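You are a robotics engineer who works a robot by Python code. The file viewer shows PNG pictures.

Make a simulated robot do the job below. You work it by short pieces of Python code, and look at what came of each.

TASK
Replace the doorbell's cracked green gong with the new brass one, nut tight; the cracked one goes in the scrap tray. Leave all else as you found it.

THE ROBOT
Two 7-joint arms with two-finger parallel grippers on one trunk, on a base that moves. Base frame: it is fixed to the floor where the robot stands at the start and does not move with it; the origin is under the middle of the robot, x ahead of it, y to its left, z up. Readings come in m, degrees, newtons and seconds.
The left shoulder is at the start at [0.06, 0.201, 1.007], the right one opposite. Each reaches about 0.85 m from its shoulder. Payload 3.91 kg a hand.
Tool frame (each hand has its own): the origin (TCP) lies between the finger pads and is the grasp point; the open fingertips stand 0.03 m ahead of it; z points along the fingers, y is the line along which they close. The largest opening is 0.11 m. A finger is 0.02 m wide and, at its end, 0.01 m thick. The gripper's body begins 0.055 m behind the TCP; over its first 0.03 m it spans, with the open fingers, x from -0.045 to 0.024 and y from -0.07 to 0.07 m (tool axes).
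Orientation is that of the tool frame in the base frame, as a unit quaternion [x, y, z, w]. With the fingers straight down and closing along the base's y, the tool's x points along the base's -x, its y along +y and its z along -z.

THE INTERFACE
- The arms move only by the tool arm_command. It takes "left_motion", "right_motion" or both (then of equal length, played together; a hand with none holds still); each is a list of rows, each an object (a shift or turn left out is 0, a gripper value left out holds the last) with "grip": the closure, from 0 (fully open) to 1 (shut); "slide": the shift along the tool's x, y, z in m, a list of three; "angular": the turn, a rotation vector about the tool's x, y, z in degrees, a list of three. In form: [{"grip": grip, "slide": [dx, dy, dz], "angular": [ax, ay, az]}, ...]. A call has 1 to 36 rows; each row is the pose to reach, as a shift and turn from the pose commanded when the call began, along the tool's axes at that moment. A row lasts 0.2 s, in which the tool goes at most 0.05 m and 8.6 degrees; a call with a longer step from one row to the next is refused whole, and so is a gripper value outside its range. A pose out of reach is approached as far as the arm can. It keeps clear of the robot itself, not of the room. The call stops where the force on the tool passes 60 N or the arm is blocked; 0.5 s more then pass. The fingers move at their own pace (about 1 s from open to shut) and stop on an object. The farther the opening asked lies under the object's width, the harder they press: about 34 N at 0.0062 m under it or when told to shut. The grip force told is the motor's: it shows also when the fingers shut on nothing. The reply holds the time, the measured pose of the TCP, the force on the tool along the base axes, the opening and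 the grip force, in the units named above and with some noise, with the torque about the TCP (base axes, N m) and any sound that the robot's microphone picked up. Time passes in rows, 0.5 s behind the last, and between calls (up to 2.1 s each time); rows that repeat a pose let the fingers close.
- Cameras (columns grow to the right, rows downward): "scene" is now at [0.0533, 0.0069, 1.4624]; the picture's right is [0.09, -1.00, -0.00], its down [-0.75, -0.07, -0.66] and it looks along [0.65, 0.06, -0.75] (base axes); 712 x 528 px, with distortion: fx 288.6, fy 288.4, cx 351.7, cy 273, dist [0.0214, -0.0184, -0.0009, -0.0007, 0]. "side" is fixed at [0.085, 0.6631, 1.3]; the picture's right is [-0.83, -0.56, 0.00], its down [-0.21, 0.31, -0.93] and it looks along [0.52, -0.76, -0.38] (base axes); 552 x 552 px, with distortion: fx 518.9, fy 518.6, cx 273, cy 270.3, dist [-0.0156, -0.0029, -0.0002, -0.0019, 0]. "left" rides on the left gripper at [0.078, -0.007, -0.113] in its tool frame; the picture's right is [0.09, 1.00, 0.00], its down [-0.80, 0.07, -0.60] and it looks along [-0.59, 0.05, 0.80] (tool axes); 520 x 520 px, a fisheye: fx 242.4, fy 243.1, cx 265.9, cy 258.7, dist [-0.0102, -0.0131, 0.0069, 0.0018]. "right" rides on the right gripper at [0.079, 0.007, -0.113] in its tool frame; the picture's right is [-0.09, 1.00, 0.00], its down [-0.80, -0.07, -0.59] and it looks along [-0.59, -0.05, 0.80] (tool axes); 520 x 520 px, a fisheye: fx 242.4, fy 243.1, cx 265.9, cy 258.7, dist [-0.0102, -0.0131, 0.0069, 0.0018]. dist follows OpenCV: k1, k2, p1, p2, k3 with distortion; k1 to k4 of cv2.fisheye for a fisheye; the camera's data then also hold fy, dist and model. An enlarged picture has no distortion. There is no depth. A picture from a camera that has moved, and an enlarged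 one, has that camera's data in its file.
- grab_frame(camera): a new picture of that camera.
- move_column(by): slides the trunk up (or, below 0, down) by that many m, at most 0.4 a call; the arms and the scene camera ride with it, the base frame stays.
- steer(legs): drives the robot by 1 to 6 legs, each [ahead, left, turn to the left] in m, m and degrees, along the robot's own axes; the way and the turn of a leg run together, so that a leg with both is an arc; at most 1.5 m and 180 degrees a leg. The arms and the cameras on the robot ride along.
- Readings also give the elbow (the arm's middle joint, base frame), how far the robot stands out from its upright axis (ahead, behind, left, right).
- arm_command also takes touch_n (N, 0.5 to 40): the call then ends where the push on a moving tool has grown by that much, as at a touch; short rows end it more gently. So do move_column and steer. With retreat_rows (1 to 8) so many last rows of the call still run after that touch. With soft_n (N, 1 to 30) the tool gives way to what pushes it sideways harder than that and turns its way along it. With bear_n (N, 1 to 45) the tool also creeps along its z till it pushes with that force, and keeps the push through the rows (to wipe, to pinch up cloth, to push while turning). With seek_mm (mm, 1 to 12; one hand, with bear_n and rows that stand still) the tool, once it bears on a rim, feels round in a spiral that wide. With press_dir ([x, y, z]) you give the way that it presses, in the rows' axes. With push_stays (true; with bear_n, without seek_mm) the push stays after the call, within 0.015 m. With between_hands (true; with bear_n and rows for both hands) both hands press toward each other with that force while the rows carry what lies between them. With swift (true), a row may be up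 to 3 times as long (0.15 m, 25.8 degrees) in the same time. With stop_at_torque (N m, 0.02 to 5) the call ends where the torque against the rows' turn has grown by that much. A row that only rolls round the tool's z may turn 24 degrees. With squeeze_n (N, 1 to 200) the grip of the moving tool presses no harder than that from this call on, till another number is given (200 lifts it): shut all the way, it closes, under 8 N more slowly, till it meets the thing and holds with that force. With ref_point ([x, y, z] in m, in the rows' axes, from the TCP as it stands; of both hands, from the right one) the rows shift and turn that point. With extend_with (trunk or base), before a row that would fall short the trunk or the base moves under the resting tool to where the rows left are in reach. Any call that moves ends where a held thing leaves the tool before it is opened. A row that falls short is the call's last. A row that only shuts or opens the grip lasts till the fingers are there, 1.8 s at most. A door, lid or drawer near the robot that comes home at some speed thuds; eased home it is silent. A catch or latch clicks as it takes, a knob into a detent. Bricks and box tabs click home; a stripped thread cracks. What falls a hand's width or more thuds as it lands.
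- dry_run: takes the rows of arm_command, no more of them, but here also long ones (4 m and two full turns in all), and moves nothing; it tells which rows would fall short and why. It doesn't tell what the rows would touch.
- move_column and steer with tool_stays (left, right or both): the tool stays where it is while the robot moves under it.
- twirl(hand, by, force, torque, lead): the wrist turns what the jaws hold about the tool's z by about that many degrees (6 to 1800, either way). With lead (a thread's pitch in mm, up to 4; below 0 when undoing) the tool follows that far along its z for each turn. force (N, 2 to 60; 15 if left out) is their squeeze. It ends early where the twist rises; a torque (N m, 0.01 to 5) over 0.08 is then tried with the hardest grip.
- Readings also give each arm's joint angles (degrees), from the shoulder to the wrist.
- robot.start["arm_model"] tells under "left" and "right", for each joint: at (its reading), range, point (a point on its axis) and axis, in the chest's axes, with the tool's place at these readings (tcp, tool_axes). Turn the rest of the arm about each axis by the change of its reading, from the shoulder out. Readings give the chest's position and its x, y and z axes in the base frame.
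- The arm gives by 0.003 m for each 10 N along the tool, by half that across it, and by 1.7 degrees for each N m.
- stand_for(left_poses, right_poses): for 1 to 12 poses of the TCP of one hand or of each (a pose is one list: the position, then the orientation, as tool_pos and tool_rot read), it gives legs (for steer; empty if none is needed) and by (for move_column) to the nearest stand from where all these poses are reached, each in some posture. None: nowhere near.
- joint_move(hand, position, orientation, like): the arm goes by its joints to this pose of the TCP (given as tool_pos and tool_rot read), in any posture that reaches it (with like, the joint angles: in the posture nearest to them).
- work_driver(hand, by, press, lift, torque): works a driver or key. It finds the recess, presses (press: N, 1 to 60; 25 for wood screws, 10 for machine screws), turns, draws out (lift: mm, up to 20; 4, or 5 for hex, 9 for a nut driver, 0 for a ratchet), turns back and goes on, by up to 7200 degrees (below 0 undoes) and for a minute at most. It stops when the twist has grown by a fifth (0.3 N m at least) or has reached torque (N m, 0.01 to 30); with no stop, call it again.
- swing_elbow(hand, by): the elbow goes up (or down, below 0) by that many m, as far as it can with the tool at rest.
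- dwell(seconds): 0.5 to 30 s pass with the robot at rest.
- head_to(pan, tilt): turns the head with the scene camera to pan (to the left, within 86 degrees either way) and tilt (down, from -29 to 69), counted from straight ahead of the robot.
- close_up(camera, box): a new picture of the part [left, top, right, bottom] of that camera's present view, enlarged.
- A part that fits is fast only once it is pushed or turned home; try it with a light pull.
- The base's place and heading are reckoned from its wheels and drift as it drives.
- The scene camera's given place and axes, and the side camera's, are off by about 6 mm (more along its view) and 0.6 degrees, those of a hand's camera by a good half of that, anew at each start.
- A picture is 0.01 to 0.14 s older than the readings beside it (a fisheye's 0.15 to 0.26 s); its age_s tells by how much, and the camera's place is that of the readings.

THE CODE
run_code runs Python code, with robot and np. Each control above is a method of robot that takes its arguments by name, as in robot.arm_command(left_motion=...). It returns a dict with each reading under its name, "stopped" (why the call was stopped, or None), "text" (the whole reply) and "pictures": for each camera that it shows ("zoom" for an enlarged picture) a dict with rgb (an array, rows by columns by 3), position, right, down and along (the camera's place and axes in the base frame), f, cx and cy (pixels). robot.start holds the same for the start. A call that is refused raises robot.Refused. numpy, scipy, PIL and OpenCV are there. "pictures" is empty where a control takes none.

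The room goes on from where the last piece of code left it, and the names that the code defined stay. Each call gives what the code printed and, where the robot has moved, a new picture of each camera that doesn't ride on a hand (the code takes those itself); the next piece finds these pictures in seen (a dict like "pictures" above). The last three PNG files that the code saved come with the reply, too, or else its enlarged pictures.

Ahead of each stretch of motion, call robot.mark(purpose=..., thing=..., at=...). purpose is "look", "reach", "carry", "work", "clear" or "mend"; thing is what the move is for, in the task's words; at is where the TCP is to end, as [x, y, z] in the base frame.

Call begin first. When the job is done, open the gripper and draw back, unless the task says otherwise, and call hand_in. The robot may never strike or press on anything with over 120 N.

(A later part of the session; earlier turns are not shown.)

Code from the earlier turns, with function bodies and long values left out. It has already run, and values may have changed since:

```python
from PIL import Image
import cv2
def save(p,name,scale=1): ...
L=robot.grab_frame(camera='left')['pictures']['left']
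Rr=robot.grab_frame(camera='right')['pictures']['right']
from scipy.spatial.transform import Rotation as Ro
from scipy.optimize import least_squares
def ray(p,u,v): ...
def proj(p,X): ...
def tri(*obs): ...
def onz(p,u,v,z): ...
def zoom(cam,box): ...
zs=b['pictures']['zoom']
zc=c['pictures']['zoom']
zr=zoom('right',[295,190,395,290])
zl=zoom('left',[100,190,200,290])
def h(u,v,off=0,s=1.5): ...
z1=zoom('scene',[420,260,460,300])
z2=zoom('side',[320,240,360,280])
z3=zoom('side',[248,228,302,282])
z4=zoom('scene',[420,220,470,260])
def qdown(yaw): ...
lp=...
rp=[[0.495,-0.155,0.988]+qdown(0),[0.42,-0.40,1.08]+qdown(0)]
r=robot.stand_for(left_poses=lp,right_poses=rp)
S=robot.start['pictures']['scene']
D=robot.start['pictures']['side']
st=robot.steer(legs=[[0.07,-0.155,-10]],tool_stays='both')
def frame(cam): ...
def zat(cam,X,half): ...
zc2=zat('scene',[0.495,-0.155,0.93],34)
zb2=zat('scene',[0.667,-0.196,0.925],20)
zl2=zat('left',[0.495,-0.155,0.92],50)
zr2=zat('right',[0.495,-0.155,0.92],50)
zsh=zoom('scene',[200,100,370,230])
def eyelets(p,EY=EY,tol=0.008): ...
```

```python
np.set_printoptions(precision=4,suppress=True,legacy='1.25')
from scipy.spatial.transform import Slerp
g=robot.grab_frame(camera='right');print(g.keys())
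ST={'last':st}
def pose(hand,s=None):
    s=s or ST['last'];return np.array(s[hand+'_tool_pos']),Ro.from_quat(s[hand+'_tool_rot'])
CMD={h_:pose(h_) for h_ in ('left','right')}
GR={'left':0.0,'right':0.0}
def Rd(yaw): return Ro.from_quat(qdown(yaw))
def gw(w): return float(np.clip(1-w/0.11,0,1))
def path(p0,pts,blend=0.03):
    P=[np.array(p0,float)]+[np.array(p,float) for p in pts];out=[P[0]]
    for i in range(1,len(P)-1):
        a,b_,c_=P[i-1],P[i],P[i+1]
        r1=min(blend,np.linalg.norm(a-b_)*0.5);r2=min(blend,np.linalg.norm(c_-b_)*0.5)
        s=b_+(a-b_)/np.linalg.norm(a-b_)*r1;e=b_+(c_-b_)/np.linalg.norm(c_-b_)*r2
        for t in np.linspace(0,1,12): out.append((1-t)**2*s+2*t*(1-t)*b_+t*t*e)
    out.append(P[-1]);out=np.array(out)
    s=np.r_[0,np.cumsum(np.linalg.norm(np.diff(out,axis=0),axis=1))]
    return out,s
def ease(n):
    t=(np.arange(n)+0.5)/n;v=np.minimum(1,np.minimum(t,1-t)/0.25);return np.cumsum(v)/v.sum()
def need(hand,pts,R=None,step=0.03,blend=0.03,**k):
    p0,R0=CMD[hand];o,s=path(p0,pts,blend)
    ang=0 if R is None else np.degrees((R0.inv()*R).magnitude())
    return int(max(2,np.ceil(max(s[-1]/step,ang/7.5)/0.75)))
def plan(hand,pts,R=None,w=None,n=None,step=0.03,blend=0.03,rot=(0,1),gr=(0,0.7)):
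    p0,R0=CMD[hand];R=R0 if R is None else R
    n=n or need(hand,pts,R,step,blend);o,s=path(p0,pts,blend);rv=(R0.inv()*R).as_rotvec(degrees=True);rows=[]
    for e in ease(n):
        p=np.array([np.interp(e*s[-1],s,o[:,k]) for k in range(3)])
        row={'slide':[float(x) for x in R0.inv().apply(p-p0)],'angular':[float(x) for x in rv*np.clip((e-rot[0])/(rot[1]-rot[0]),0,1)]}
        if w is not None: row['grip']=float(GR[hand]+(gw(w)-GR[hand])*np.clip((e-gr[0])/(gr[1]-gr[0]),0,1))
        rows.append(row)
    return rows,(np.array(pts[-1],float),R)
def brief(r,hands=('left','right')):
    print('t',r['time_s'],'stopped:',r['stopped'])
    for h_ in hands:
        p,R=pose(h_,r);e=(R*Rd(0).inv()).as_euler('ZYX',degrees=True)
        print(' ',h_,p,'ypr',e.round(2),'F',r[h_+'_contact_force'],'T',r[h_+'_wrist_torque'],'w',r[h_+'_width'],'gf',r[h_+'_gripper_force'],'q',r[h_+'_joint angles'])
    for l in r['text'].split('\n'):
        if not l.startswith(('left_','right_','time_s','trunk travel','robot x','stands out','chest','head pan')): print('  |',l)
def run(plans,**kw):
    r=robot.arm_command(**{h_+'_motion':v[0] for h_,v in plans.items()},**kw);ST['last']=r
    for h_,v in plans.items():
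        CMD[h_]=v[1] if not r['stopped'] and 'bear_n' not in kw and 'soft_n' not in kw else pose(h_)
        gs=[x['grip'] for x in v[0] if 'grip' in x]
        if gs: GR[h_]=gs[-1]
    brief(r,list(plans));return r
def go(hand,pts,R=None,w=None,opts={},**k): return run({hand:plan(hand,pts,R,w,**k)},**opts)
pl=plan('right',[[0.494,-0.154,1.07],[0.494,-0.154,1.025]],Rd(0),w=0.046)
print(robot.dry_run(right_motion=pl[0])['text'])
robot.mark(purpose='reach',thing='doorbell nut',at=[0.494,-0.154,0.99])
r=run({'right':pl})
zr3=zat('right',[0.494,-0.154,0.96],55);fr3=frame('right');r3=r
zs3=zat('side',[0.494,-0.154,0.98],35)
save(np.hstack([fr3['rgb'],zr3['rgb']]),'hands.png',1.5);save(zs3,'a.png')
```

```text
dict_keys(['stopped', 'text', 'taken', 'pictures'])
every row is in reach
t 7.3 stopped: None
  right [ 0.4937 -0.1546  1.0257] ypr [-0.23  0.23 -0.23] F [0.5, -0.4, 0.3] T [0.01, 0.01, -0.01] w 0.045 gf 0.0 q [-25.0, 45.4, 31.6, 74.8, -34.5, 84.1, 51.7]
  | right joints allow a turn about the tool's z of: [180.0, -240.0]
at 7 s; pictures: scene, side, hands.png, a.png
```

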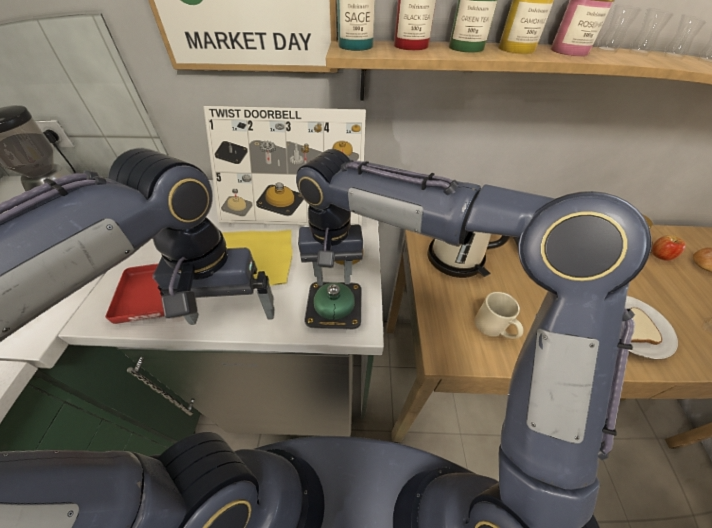

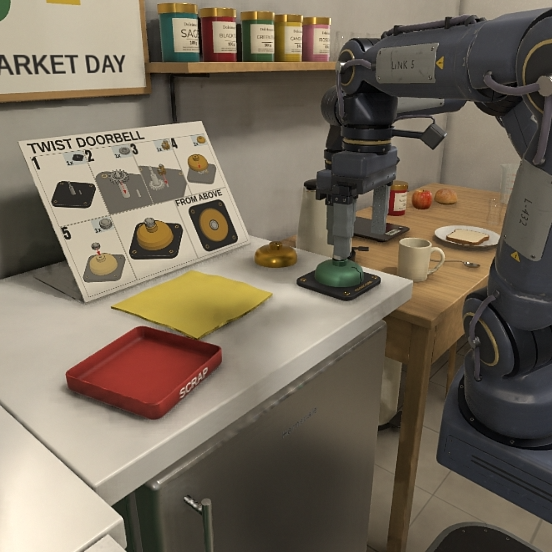

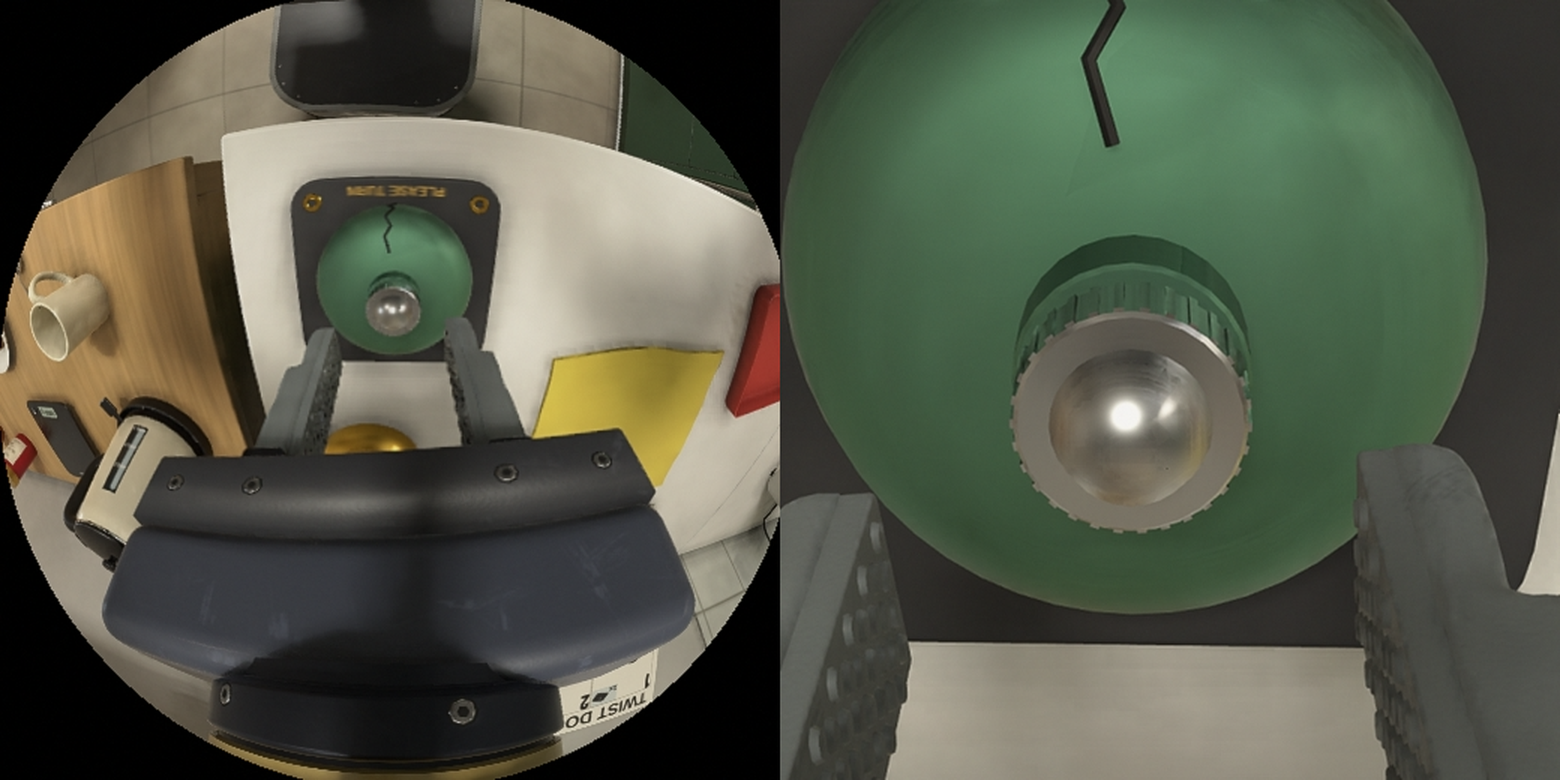

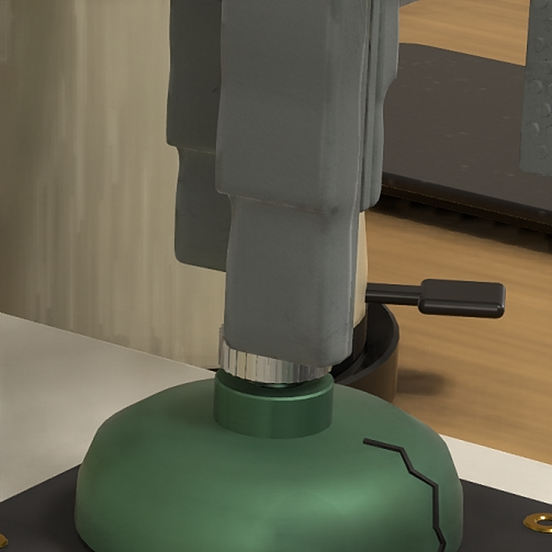

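```python
def circ(C,r,n=72):
    t=np.linspace(0,2*np.pi,n);return np.array(C)+np.stack([r*np.cos(t),r*np.sin(t),0*t],1)
def overlay(p,curves,scale=2,cols=[(255,0,0),(0,255,255),(255,255,0),(255,0,255),(0,255,0),(255,128,0)]):
    im=np.array(Image.fromarray(p['rgb']).resize((int(p['rgb'].shape[1]*scale),int(p['rgb'].shape[0]*scale)),Image.LANCZOS))
    for i,cv in enumerate(curves):
        uv=(proj(p,cv)+0.5)*scale-0.5
        for u,v in uv: cv2.circle(im,(int(round(u*16)),int(round(v*16))),20,cols[i%len(cols)],-1,cv2.LINE_AA,4)
    return im
def tips(hand,s,z=0.03):
    p,R=pose(hand,s);w=s[hand+'_width']
    return np.array([p+R.apply([x,sy*w/2,z]) for sy in (-1,1) for x in np.linspace(-0.01,0.01,5)])
print('nut top ring centre',tri((zr3,*h(1131,421,780)),(zc2,349.5,173)),tri((zr3,*h(1131,421,780)),(zr2,*h(1196,520,780))),tri((zr3,*h(1131,421,780)),(z1,384.5,185)))
zc3=zat('scene',[0.494,-0.154,0.985],22)
zr3b=zat('right',[0.494,-0.154,0.996],55)
T=tips('right',r3)
save(overlay(zc3,[T,circ([0.494,-0.154,0.970],0.013)],1.5),'a.png');save(overlay(zr3b,[T,circ([0.494,-0.154,0.970],0.013)]),'b.png');save(overlay(zs3,[T,tips('left',r3),circ([0.494,-0.154,0.956],0.014)],1.5),'c.png')
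```

```text
nut top ring centre (array([ 0.4798, -0.1557,  0.9922]), [0.0006, 0.0006]) (array([ 0.4869, -0.1573,  0.9768]), [0.0001, 0.0001]) (array([ 0.4881, -0.1551,  0.9772]), [0.0026, 0.0026])
at 7 s; pictures: a.png, b.png, c.png
```

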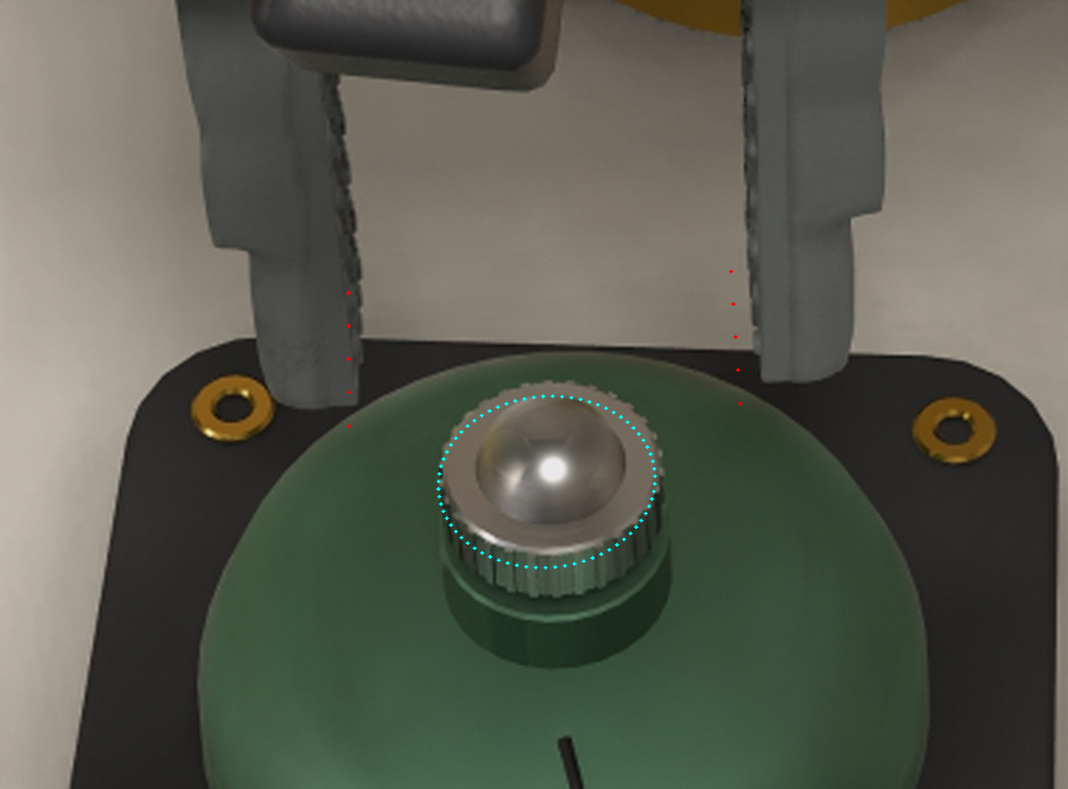

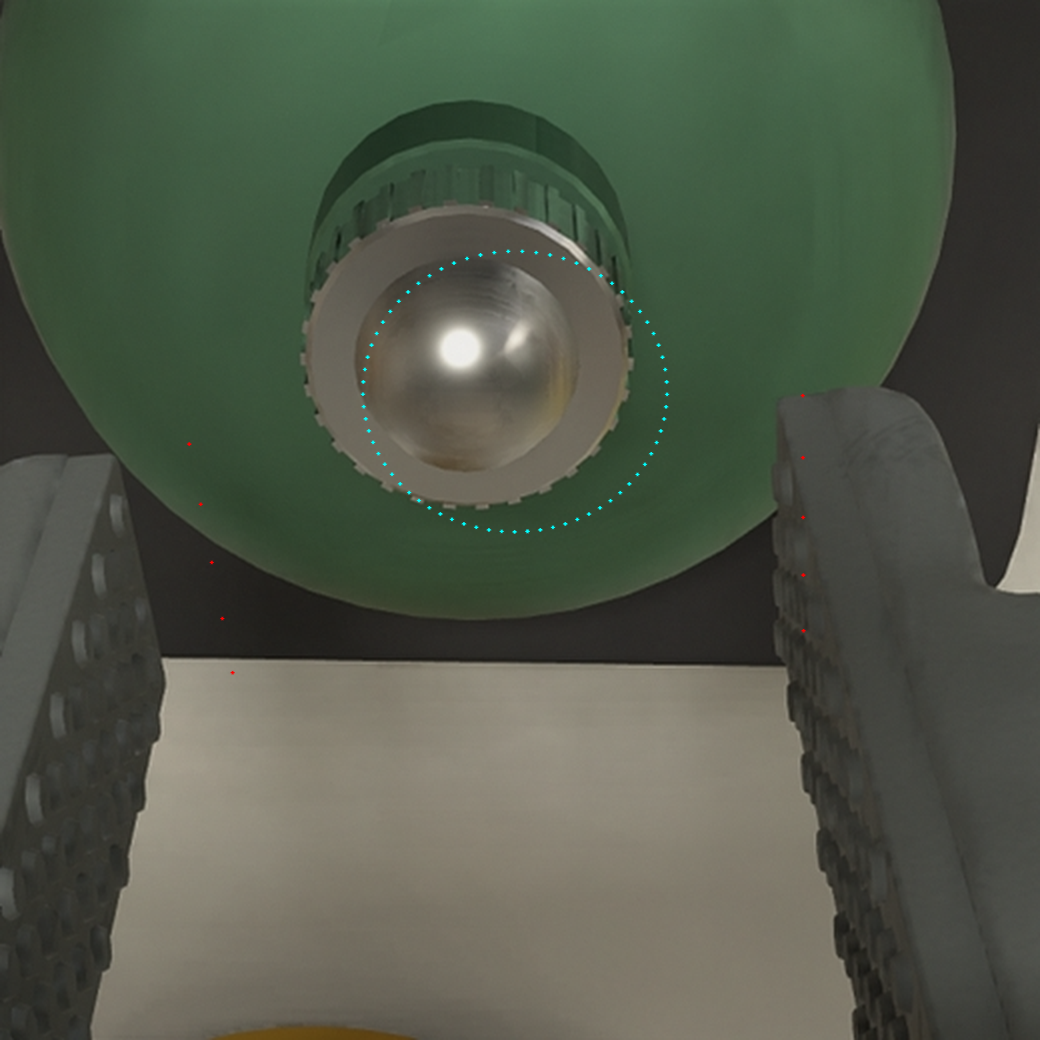

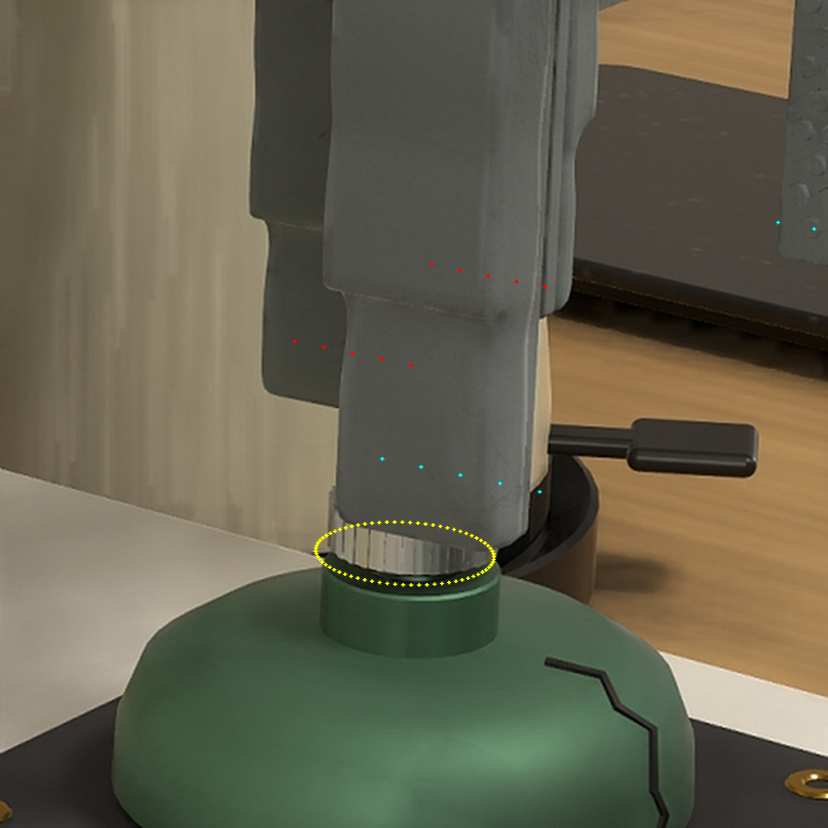

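```python
zr3c=zoom('right',[185,100,345,260])
zl3=zat('left',[0.494,-0.154,0.99],40)
zl3b=zoom('left',[150,185,210,245]);zl3c=zoom('left',[330,205,390,265])
zc3b=zat('scene',[0.3775,0.01,1.06],48)
save(np.hstack([zr3c['rgb'],zl3['rgb']]),'a.png',1.5);save(np.hstack([zl3b['rgb'],zl3c['rgb']]),'b.png',1.5);save(overlay(zc3b,[tips('left',r3)],2),'c.png')
for i in range(4):
    p=frame('right');print(p['position'],p['along'],p['right'])
print(eyelets(zr3c),eyelets(zc3))
```

```text
[ 0.4145 -0.1473  1.1396] [ 0.5878 -0.0572 -0.807 ] [ 0.0904  0.9959 -0.0048]
[ 0.4145 -0.1473  1.1396] [ 0.5878 -0.0572 -0.807 ] [ 0.0904  0.9959 -0.0048]
[ 0.4145 -0.1473  1.1396] [ 0.5878 -0.0572 -0.807 ] [ 0.0904  0.9959 -0.0048]
[ 0.4145 -0.1473  1.1396] [ 0.5878 -0.0572 -0.807 ] [ 0.0904  0.9959 -0.0048]
{} {'FL': (array([154.6, 271.7]), 0.0057), 'FR': (array([635.9, 286.4]), 0.0056)}
at 7 s; pictures: a.png, b.png, c.png
```

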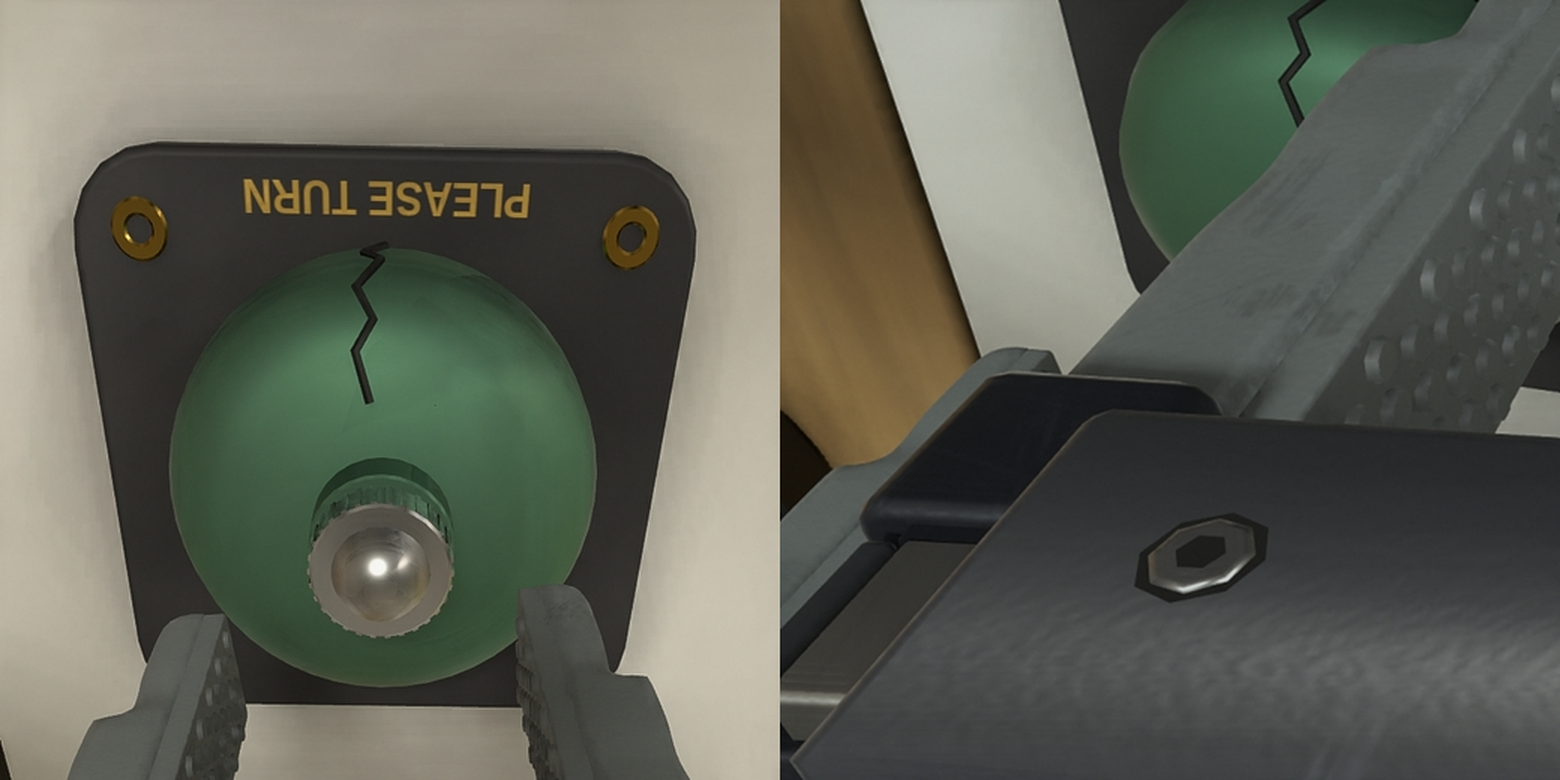

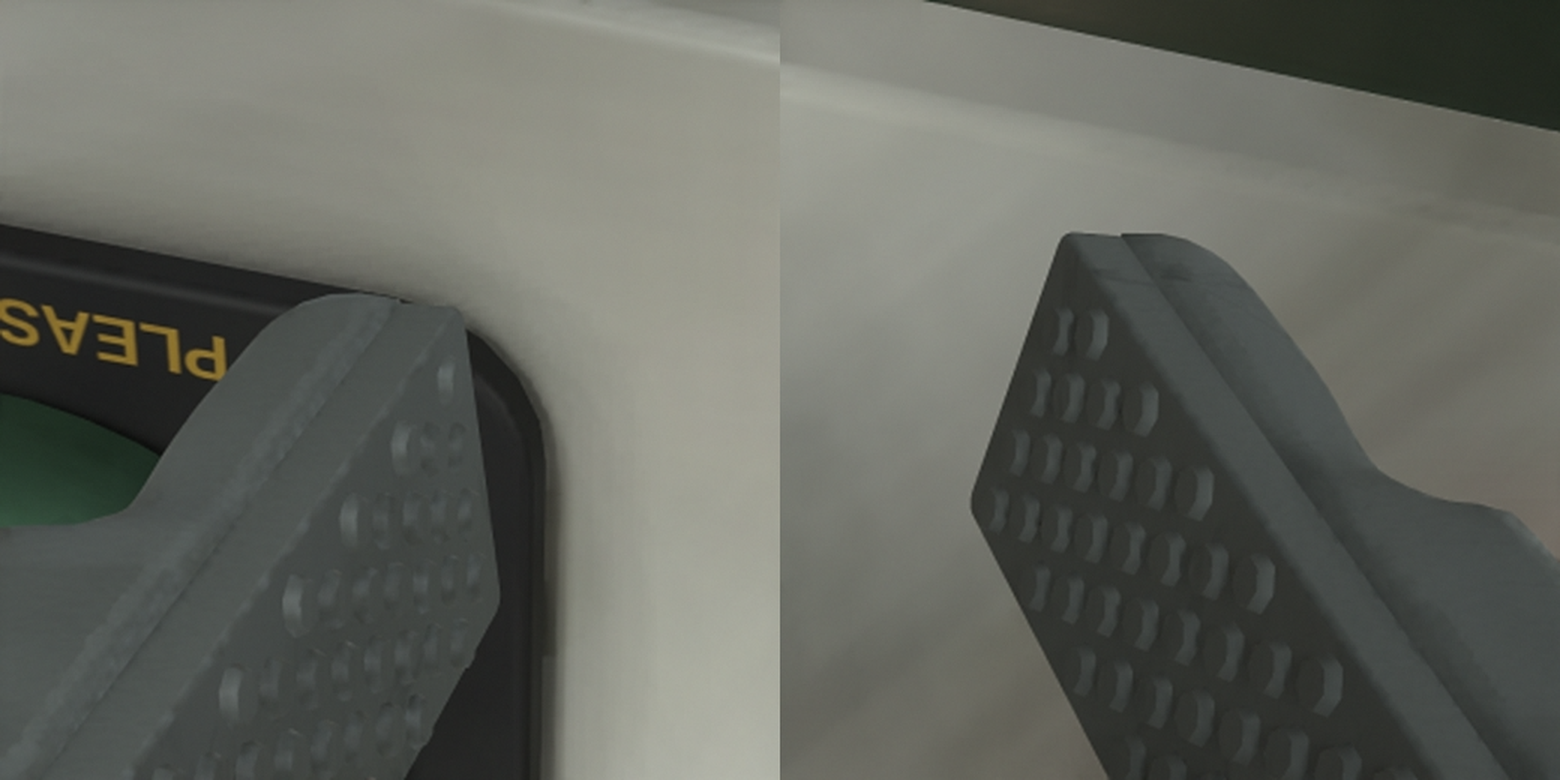

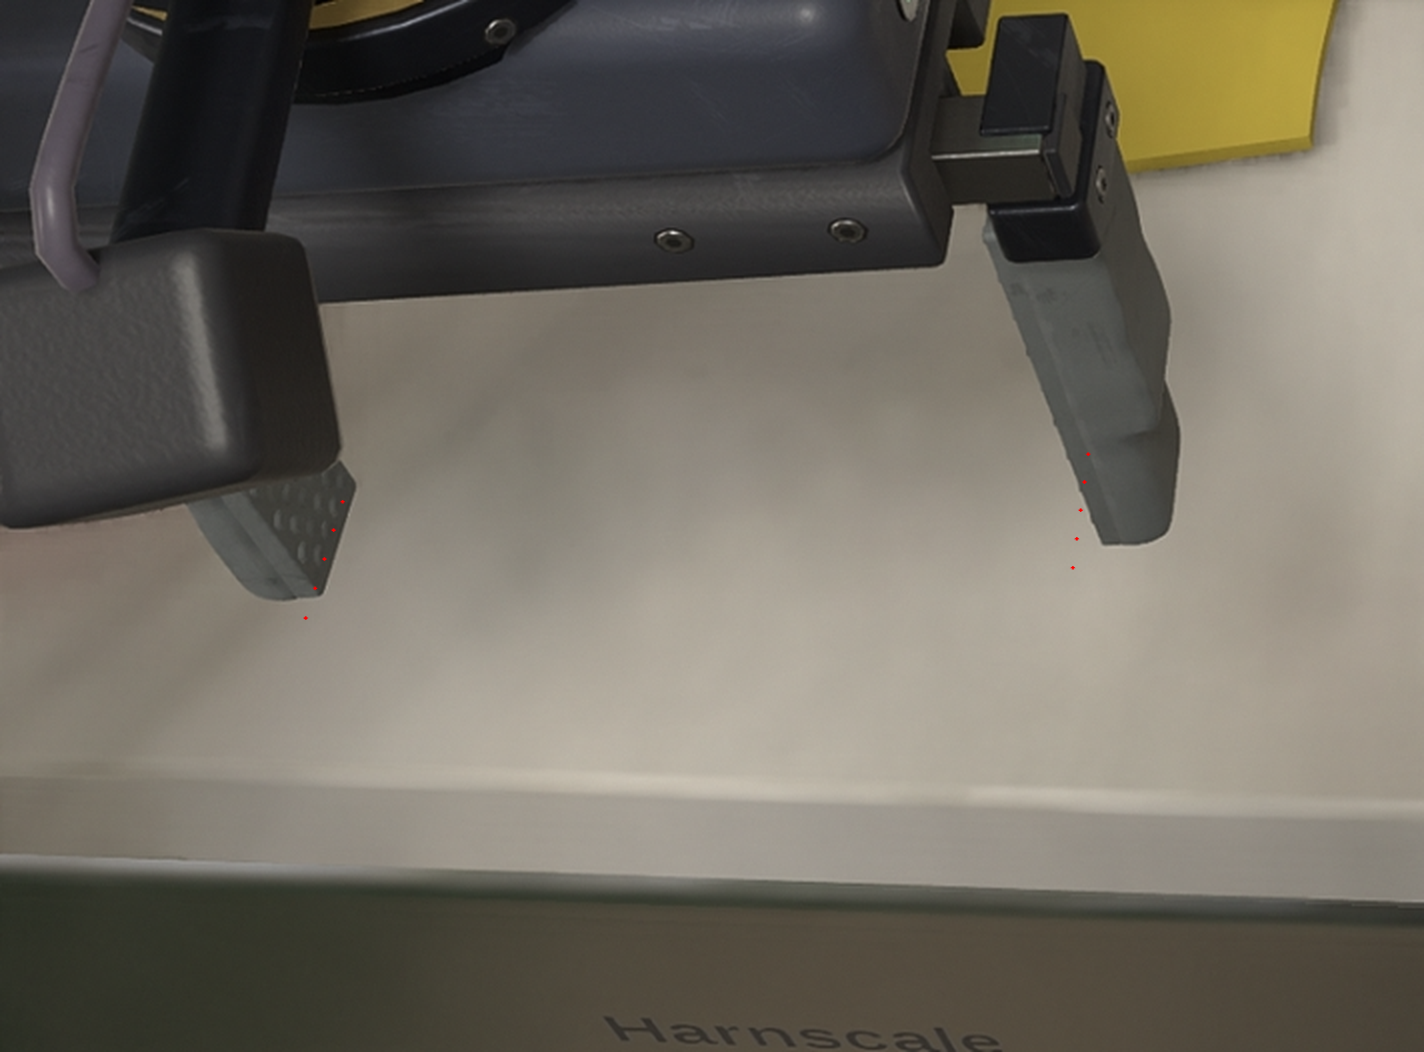

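```python
PAR={}  # name:(init,sigma)
for cn,(s_t,s_r) in dict(left=(0.003,0.3),right=(0.003,0.3),scene=(0.006,0.6),side=(0.006,0.6)).items():
    PAR[cn+'_t']=(np.zeros(3),np.array([s_t,s_t,s_t*1.5]));PAR[cn+'_r']=(np.zeros(3),np.radians([s_r]*3))
PAR['odo']=(np.zeros(3),np.array([0.003,0.003,np.radians(0.5)]))
PAR['plate']=(np.array([0.494,-0.154,0.917,np.radians(-6.5),0.0485]),np.array([0.05,0.05,0.05,0.2,0.01]))
PAR['fing']=(np.array([0.01,0.001,0.03]),np.array([0.001,0.001,0.0007]))
PAR['nut']=(np.array([0.97,0.013,0.958]),np.array([0.05,0.01,0.05]))
PAR['boss']=(np.array([0.955,0.014,0.945]),np.array([0.05,0.01,0.05]))
PAR['brass']=(np.array([0.667,-0.196,0.94]),np.array([0.05]*3))
OBS=[]
def corr(p,cam,P,stand=1,key=None):
    q=dict(p);M=np.stack([p['right'],p['down'],p['along']],1).astype(float)
    pos=np.array(p['position'])+0.0;Mb=np.stack([BASE[cam,key][k] for k in ('right','down','along')],1) if (cam,key) in BASE else M
    pos=pos+Mb@P[cam+'_t'];M=Ro.from_rotvec(Mb@P[cam+'_r']).as_matrix()@M
    if ('n',cam,key) in P:
        e=P['n',cam,key];pos=pos+e[:3];M=Ro.from_rotvec(e[3:]).as_matrix()@M
    if stand==0 or cam=='side':
        Rz=Ro.from_euler('z',P['odo'][2]).as_matrix();pos=Rz@pos+np.r_[P['odo'][:2],0];M=Rz@M
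    q.update(position=pos,right=M[:,0],down=M[:,1],along=M[:,2]);return q
BASE={}
def ey(k):
    sx,sy={'NR':(-1,-1),'NL':(-1,1),'FL':(1,1),'FR':(1,-1)}[k]
    def f(P):
        x,y,z,th,a=P['plate'];return np.array([x,y,z])+Ro.from_euler('z',th).apply([sx*a,sy*a,0])
    return f
def ft(hand,s,sx,sy):
    p,R=pose(hand,s);w=s[hand+'_width']
    return lambda P:p+R.apply([sx*P['fing'][0],sy*(w/2+P['fing'][1]),P['fing'][2]])
def pt(p,cam,stand,key,uv,f,sig=0.0002): OBS.append(('p',p,cam,stand,key,np.array(uv,float),f,sig))
def ci(p,cam,stand,key,uvs,f,sig=0.0002):
    for uv in uvs: OBS.append(('c',p,cam,stand,key,np.array(uv,float),f,sig))
def noise(cam,key): PAR['n',cam,key]=(np.zeros(6),np.r_[[0.0002]*3,np.radians([0.04]*3)])
s0=robot.start
for k,uv in dict(NR=(120.3,168.4),NL=h(1403,261,780),FR=(78.6,400.4)).items(): pt(zr,'right',0,0,uv,ey(k))
for k,uv in dict(NR=(121.8,127.7),NL=h(1407,201,780),FR=(78.3,360.9)).items(): pt(zr2,'right',1,1,uv,ey(k))
for k,uv in dict(NR=h(139,228),NL=h(631,237)).items(): pt(zr3c,'right',1,3,uv,ey(k))
pt(zr2,'right',1,None,h(1133,133,780),ft('right',st,1,1));pt(zr2,'right',1,None,h(1110,312,780),ft('right',st,-1,1))
for uv,sx,sy in [((116,455),1,-1),((166,685),-1,-1),((781,398),1,1)]: pt(zr3b,'right',1,None,h(*uv,0,2),ft('right',r3,sx,sy))
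nutc=lambda P:(np.r_[P['plate'][:2],P['nut'][0]],P['nut'][1])
nutb=lambda P:(np.r_[P['plate'][:2],P['nut'][2]],P['nut'][1])
bosst=lambda P:(np.r_[P['plate'][:2],P['boss'][0]],P['boss'][1])
bossb=lambda P:(np.r_[P['plate'][:2],P['boss'][2]],P['boss'][1])
ci(zr3b,'right',1,3,[h(*x,0,2) for x in [(302,357),(633,357),(468,202),(468,509)]],nutc)
for k,uv in dict(NR=h(182,200),FL=(431.3,403.0)).items(): pt(zl,'left',0,0,uv,ey(k))
for k,uv in dict(NR=h(202,169),FL=(443,383)).items(): pt(zl2,'left',1,1,uv,ey(k))
pt(zl3b,'left',1,None,h(462,307),ft('left',r3,1,-1));pt(zl3b,'left',1,None,h(501,603),ft('left',r3,-1,-1))
pt(zl3c,'left',1,None,h(1065,232,780),ft('left',r3,1,1));pt(zl3c,'left',1,None,h(969,505,780),ft('left',r3,-1,1))
for k,v in eyelets(zc).items(): pt(zc,'scene',0,0,v[0],ey(k))
for k,v in eyelets(zc2).items(): pt(zc2,'scene',1,1,v[0],ey(k))
for k,v in eyelets(zc3).items(): pt(zc3,'scene',1,3,v[0],ey(k))
pt(zc3,'scene',1,3,h(358,404),ft('right',r3,1,1),0.0005);pt(zc3,'scene',1,3,h(762,381),ft('right',r3,1,-1),0.0005)
for uv,sx,sy in [((321,597),1,1),((356,483),-1,1),((1102,545),1,-1)]: pt(zc3b,'scene',1,3,h(*uv,0,2),ft('left',r3,sx,sy),0.0007)
ci(zc3,'scene',1,3,[h(*x) for x in [(440,468),(664,468),(552,381),(552,556)]],nutc)
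ci(zc3,'scene',1,3,[h(553,597)],nutb);ci(zc3,'scene',1,3,[h(555,618)],bosst);ci(zc3,'scene',1,3,[h(555,667)],bossb)
pt(z4,'scene',0,0,(1106.5-712,180),lambda P:P['brass']);pt(zb2,'scene',1,1,(1061-712,188),lambda P:P['brass']);pt(z3,'side',0,None,(834.5-552,156.5),lambda P:P['brass'])
for k,uv in dict(NR=(464,318.3),NL=(365.8,373.5),FL=(216,325.8)).items(): pt(zs,'side',0,None,uv,ey(k),0.0004)
ci(z2,'side',0,None,[(272,298),(168,262),(377,264)],bosst);ci(z2,'side',0,None,[(272,366)],bossb);ci(z2,'side',0,None,[(275,270)],nutb)
for cam,key in [('right',0),('right',1),('right',3),('left',0),('left',1),('scene',0),('scene',1),('scene',3)]: noise(cam,key)
def solve(verbose=True):
    keys=list(PAR);x0=np.concatenate([PAR[k][0] for k in keys]);sg=np.concatenate([PAR[k][1] for k in keys])
    def unp(x):
        P={};i=0
        for k in keys: n=len(PAR[k][0]);P[k]=x[i:i+n];i+=n
        return P
    def res(y,det=False):
        P=unp(x0+y*sg);out=[];cache={}
        for kind,p,cam,stand,key,uv,f,sig in OBS:
            ck=(id(p),key)
            if ck not in cache: cache[ck]=corr(p,cam,P,stand,key)
            q=cache[ck]
            if kind=='p':
                X=f(P);d=np.linalg.norm(X-q['position']);out.append((proj(q,X)[0]-uv)/q['f']*((X-q['position'])@q['along'])/sig)
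            else:
                C,rr=f(P);o,d=ray(q,*uv);X=o+d*(C[2]-o[2])/d[2];v=(X-C)/np.linalg.norm(X-C)
                t=np.array([-v[1],v[0],0]);nn=np.cross(t,d);nn/=np.linalg.norm(nn)
                out.append([(np.linalg.norm(X-C)-rr)*abs(nn@v)/sig])
        if det: return out
        return np.r_[np.concatenate(out),y]
    s=least_squares(res,np.zeros_like(x0));P=unp(x0+s.x*sg);sd=unp(np.sqrt(np.diag(np.linalg.inv(s.jac.T@s.jac)))*sg)
    if verbose:
        for k in keys:
            if k[0]!='n' or k=='nut': print(k,P[k],'+-',sd[k])
        print('cost',s.cost,len(s.fun)-len(x0))
        for i,(o,rr) in enumerate(zip(OBS,res(s.x,True))):
            if np.max(np.abs(rr))>2: print(i,o[0],o[2:6],np.round(rr,1))
    return P
print(zr3['along'],fr3['along'])
P=solve()
```

```text
[ 0.5878 -0.0572 -0.807 ] [ 0.5878 -0.0572 -0.807 ]
left_t [0.0008 0.0012 0.004 ] +- [0.0004 0.0005 0.0008]
left_r [ 0.0039 -0.0144  0.0006] +- [0.0018 0.0021 0.0012]
right_t [ 0.0031 -0.0012  0.002 ] +- [0.0003 0.0005 0.0009]
right_r [-0.0021  0.0019  0.0052] +- [0.0016 0.0016 0.0014]
scene_t [-0.0059  0.0023 -0.0033] +- [0.0012 0.0012 0.001 ]
scene_r [ 0.0006  0.0074 -0.0036] +- [0.0018 0.0018 0.0014]
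side_t [ 0.0052 -0.0041  0.0087] +- [0.0035 0.0037 0.0029]
side_r [ 0.0069 -0.0004  0.0035] +- [0.0038 0.0036 0.0031]
odo [-0.0021 -0.0019  0.0042] +- [0.0004 0.0007 0.0014]
plate [ 0.4873 -0.1532  0.9265 -0.1096  0.0478] +- [0.0005 0.0002 0.0011 0.0015 0.0001]
fing [0.0099 0.0015 0.0299] +- [0.0001 0.0002 0.0007]
nut [0.9773 0.0132 0.9692] +- [0.001  0.0001 0.001 ]
boss [0.9655 0.0138 0.9559] +- [0.001  0.0002 0.001 ]
brass [ 0.6567 -0.1925  0.9523] +- [0.001  0.0004 0.0013]
cost 28.782604262811482 100
at 7 s; pictures: none, as the robot has not moved
```

```python
zs3b=zat('side',[0.3775,-0.045,1.07],25)
save(overlay(zs3b,[tips('left',r3)],1.5),'a.png')
def crop(p,box,s):
    return np.array(Image.fromarray(p['rgb']).crop(box).resize(((box[2]-box[0])*s,(box[3]-box[1])*s),Image.BICUBIC))
save(np.hstack([crop(Rr,(150,210,210,270),10),crop(Rr,(325,195,385,255),10)]),'b.png')
for sx,sy in [(1,-1),(-1,-1),(1,1),(-1,1)]:
    uv=proj(corr(Rr,'right',P,1),ft('right',s0,sx,sy)(P))[0]
    o=np.array([150,210]) if sy<0 else np.array([325-60,195])
    print(sx,sy,(uv-o+0.5)*10)
save(crop(D,(415,150,475,210),10),'c.png')
for sx,sy in [(1,-1),(-1,-1),(1,1),(-1,1)]:
    print('side',sx,sy,(proj(D,ft('right',s0,sx,sy)(P))[0]-[415,150]+0.5)*10)
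print({k:v for k,v in zr3b.items() if k!='rgb'})
```

```text
1 -1 [295.0186 132.8852]
-1 -1 [368.1126 371.4542]
1 1 [811.9893 140.2123]
-1 1 [790.6674 395.666 ]
side 1 -1 [425.2479 283.6054]
side -1 -1 [320.3064 271.0543]
side 1 1 [234.0494 398.5134]
side -1 1 [121.0141 383.4708]
{'position': array([ 0.4145, -0.1473,  1.1396]), 'right': array([ 0.0904,  0.9959, -0.0048]), 'down': array([ 0.804 , -0.0701,  0.5905]), 'along': array([ 0.5878, -0.0572, -0.807 ]), 'f': 1075.2, 'cx': 249.2, 'cy': 407.2, 'age_s': 0.231}
at 7 s; pictures: a.png, b.png, c.png
```

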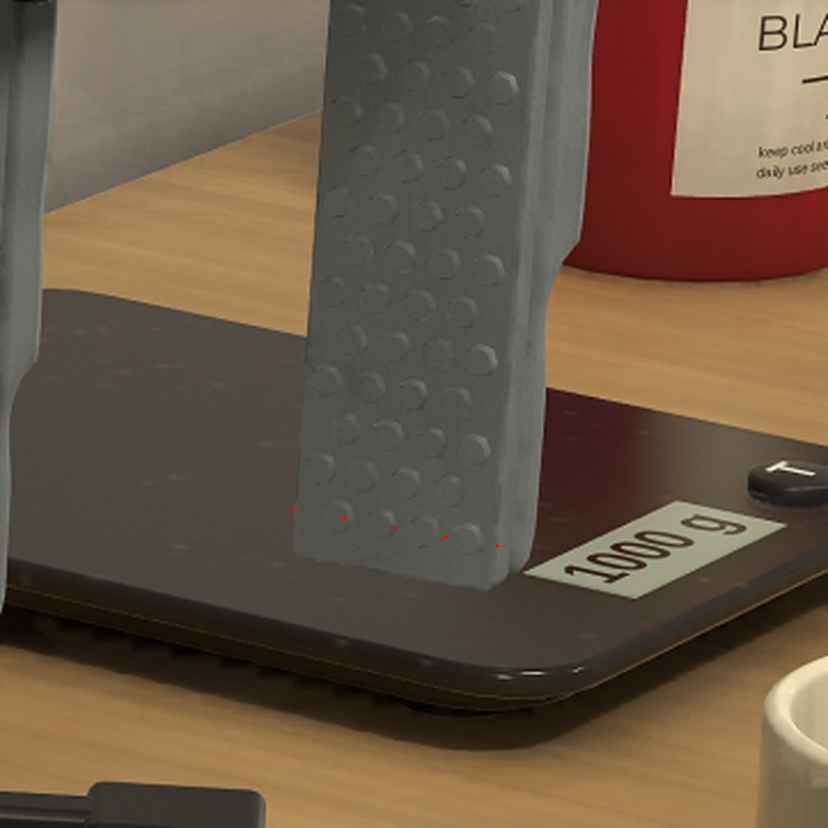

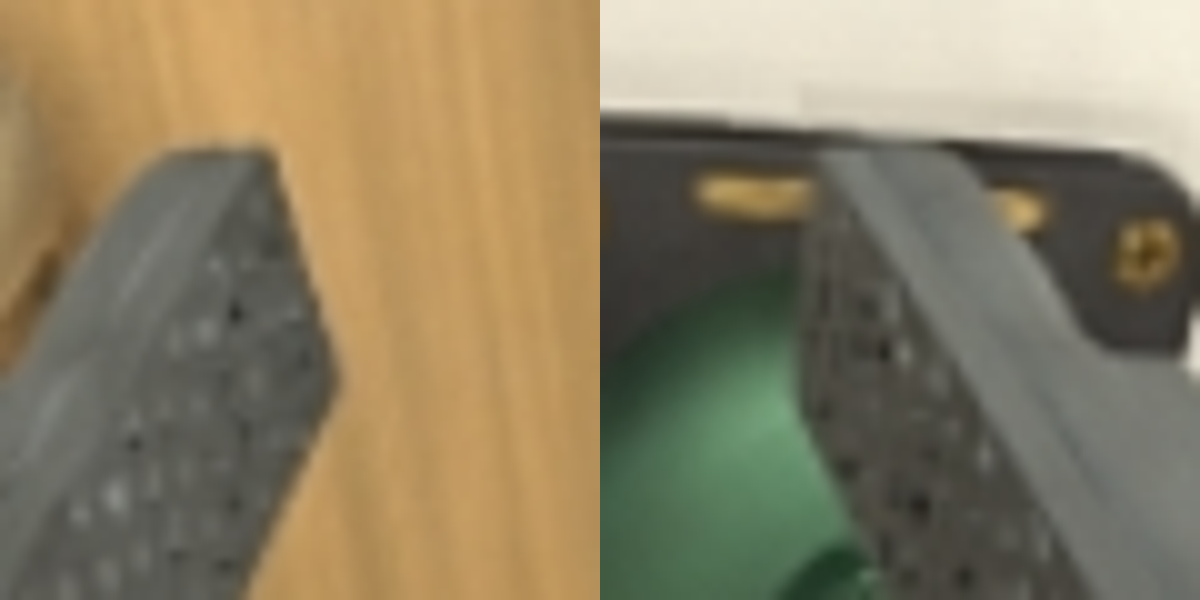

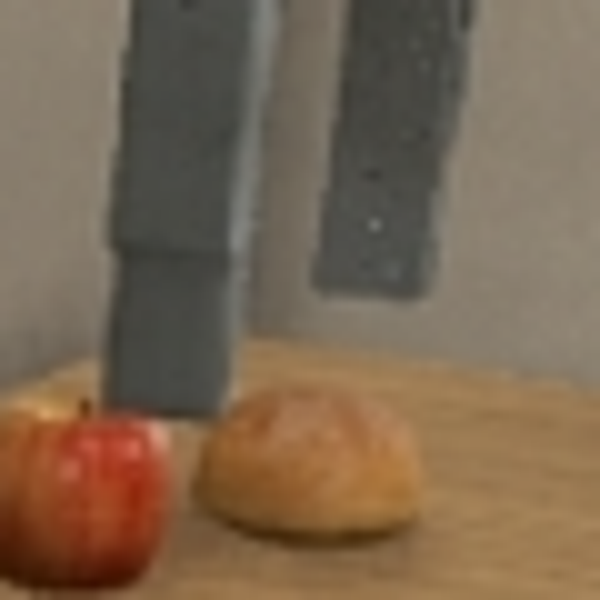

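```python
def cp(u,v,box,s,off=0): return ((u-off)/s-0.5+box[0],v/s-0.5+box[1])
pt(Rr,'right',1,None,cp(274,147,(150,210),10),ft('right',s0,1,-1),0.0003);pt(Rr,'right',1,None,cp(343,385,(150,210),10),ft('right',s0,-1,-1),0.0003)
pt(Rr,'right',1,None,cp(818,150,(325,195),10,600),ft('right',s0,1,1),0.0003);pt(Rr,'right',1,None,cp(797,408,(325,195),10,600),ft('right',s0,-1,1),0.0003)
pt(zs3b,'side',0,None,h(293,555),ft('left',r3,-1,-1),0.0005);pt(zs3b,'side',0,None,h(496,592),ft('left',r3,1,-1),0.0005)
def to1(f):
    return lambda P:Ro.from_euler('z',P['odo'][2]).apply(f(P))+np.r_[P['odo'][:2],0]
pt(D,'side',0,None,cp(310,292,(415,150),10),to1(ft('right',s0,-1,-1)),0.001)
pt(zs,'side',0,None,(453,165),to1(ft('left',s0,-1,-1)),0.001)
P=solve()
_corr=corr
def corr(p,cam,P,stand=1,key=None):
    q=_corr(p,cam,P,stand,key)
    if cam+'_f' in P:
        q['f']=p['f']*(1+P[cam+'_f'][0])
        if 'fy' in p: q['fy']=p['fy']*(1+P[cam+'_f'][0])
    return q
for cn in ('left','right','scene','side'): PAR[cn+'_f']=(np.zeros(1),np.array([0.01]))
P=solve()
```

```text
left_t [-0.0003  0.0009  0.0057] +- [0.0004 0.0005 0.0007]
left_r [ 0.0027 -0.0086  0.0017] +- [0.0017 0.0018 0.0012]
right_t [ 0.0032 -0.0018  0.0053] +- [0.0003 0.0005 0.0008]
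right_r [-0.0028  0.003   0.0067] +- [0.0015 0.0016 0.0012]
scene_t [-0.0071  0.002  -0.0009] +- [0.0011 0.0012 0.0009]
scene_r [-0.0004  0.0084 -0.0027] +- [0.0018 0.0017 0.0013]
side_t [-0.0061  0.001   0.0108] +- [0.0021 0.0021 0.0025]
side_r [0.0097 0.0091 0.0053] +- [0.0024 0.0022 0.0024]
odo [-0.0017 -0.0012  0.0026] +- [0.0004 0.0007 0.0013]
plate [ 0.4895 -0.1527  0.9232 -0.1115  0.0479] +- [0.0004 0.0002 0.0009 0.0014 0.0001]
fing [0.0098 0.0009 0.0296] +- [0.0001 0.0001 0.0007]
nut [0.9742 0.0132 0.9661] +- [0.0009 0.0001 0.0009]
boss [0.9624 0.0138 0.9527] +- [0.0009 0.0001 0.0009]
brass [ 0.6578 -0.1923  0.9501] +- [0.001  0.0004 0.0012]
cost 68.51314972514122 116
9 p ('right', 1, None, array([219.8333, 207.8333])) [2.2 0.7]
12 p ('right', 1, None, array([390.25, 198.75])) [-3.7  1.6]
58 p ('right', 1, None, array([176.9, 224.2])) [ 1.5 -2.1]
59 p ('right', 1, None, array([183.8, 248. ])) [ 2.9 -1.8]
61 p ('right', 1, None, array([344.2, 235.3])) [-0.6 -2.2]
left_t [-0.0003  0.0008  0.0061] +- [0.0005 0.0005 0.0013]
left_r [ 0.0027 -0.0086  0.0016] +- [0.0017 0.0027 0.0012]
right_t [ 0.0031 -0.0018  0.005 ] +- [0.0003 0.0005 0.0011]
right_r [-0.0029  0.0037  0.0067] +- [0.0015 0.0019 0.0012]
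scene_t [-0.0073  0.0022 -0.0056] +- [0.0011 0.0012 0.0028]
scene_r [-0.0001  0.0088 -0.0026] +- [0.0018 0.0018 0.0014]
side_t [-0.0055  0.0007  0.0131] +- [0.0022 0.0022 0.0064]
side_r [0.0094 0.0087 0.005 ] +- [0.0025 0.0023 0.0024]
odo [-0.0016 -0.001   0.0019] +- [0.0004 0.0007 0.0014]
plate [ 0.4895 -0.1528  0.9234 -0.1117  0.0478] +- [0.0004 0.0002 0.0009 0.0015 0.0001]
fing [0.0098 0.0008 0.0297] +- [0.0001 0.0002 0.0007]
nut [0.9742 0.0132 0.9661] +- [0.0009 0.0001 0.0009]
boss [0.9624 0.0138 0.9528] +- [0.0009 0.0001 0.0009]
brass [ 0.6575 -0.1923  0.9501] +- [0.001  0.0004 0.0012]
left_f [-0.0015] +- [0.0064]
right_f [0.0025] +- [0.0043]
scene_f [0.0088] +- [0.0049]
side_f [-0.0012] +- [0.0067]
cost 66.56744482607351 116
9 p ('right', 1, None, array([219.8333, 207.8333])) [2.2 0.7]
12 p ('right', 1, None, array([390.25, 198.75])) [-3.7  1.6]
58 p ('right', 1, None, array([176.9, 224.2])) [ 1.5 -2.1]
59 p ('right', 1, None, array([183.8, 248. ])) [ 2.8 -1.8]
61 p ('right', 1, None, array([344.2, 235.3])) [-0.6 -2.2]
at 7 s; pictures: none, as the robot has not moved
```

```python
for cn in ('left','right','scene','side'): PAR[cn+'_f']=(np.zeros(1),np.array([0.003]))
robot.mark(purpose='reach',thing='doorbell nut',at=[0.490,-0.153,0.997])
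r4=run({'right':plan('right',[[0.490,-0.1528,0.999]],Rd(40),n=8),'left':plan('left',[[0.45,0.07,1.09]],Rd(-35),w=0.048,n=8)})
zr4=zat('right',[0.490,-0.153,0.972],55);zr4c=zoom('right',[150,90,390,330])
zs4=zat('side',[0.490,-0.153,0.965],25);zc4=zat('scene',[0.490,-0.153,0.945],34)
save(zr4,'a.png',2);save(zs4,'b.png',1.5);save(np.hstack([zr4c['rgb'],frame('left')['rgb']]),'c.png',1.5)
```

```text
t 10.1 stopped: None
  right [ 0.4895 -0.1537  0.9994] ypr [39.99  0.25 -0.03] F [0.4, -0.7, 0.2] T [0.03, 0.03, 0.0] w 0.045 gf 0.0 q [-19.8, 48.4, 39.2, 78.5, -40.6, 82.5, 16.2]
  left [0.4475 0.071  1.0906] ypr [-34.8    0.04  -0.25] F [0.3, -0.7, 0.6] T [0.02, 0.01, 0.01] w 0.0478 gf 0.1 q [-26.7, -4.9, -23.0, 100.3, -21.8, 85.8, -19.4]
  | left joints allow a turn about the tool's z of: [150.0, -190.0]
  | right joints allow a turn about the tool's z of: [220.0, -200.0]
at 10 s; pictures: scene, side, a.png, b.png, c.png
```

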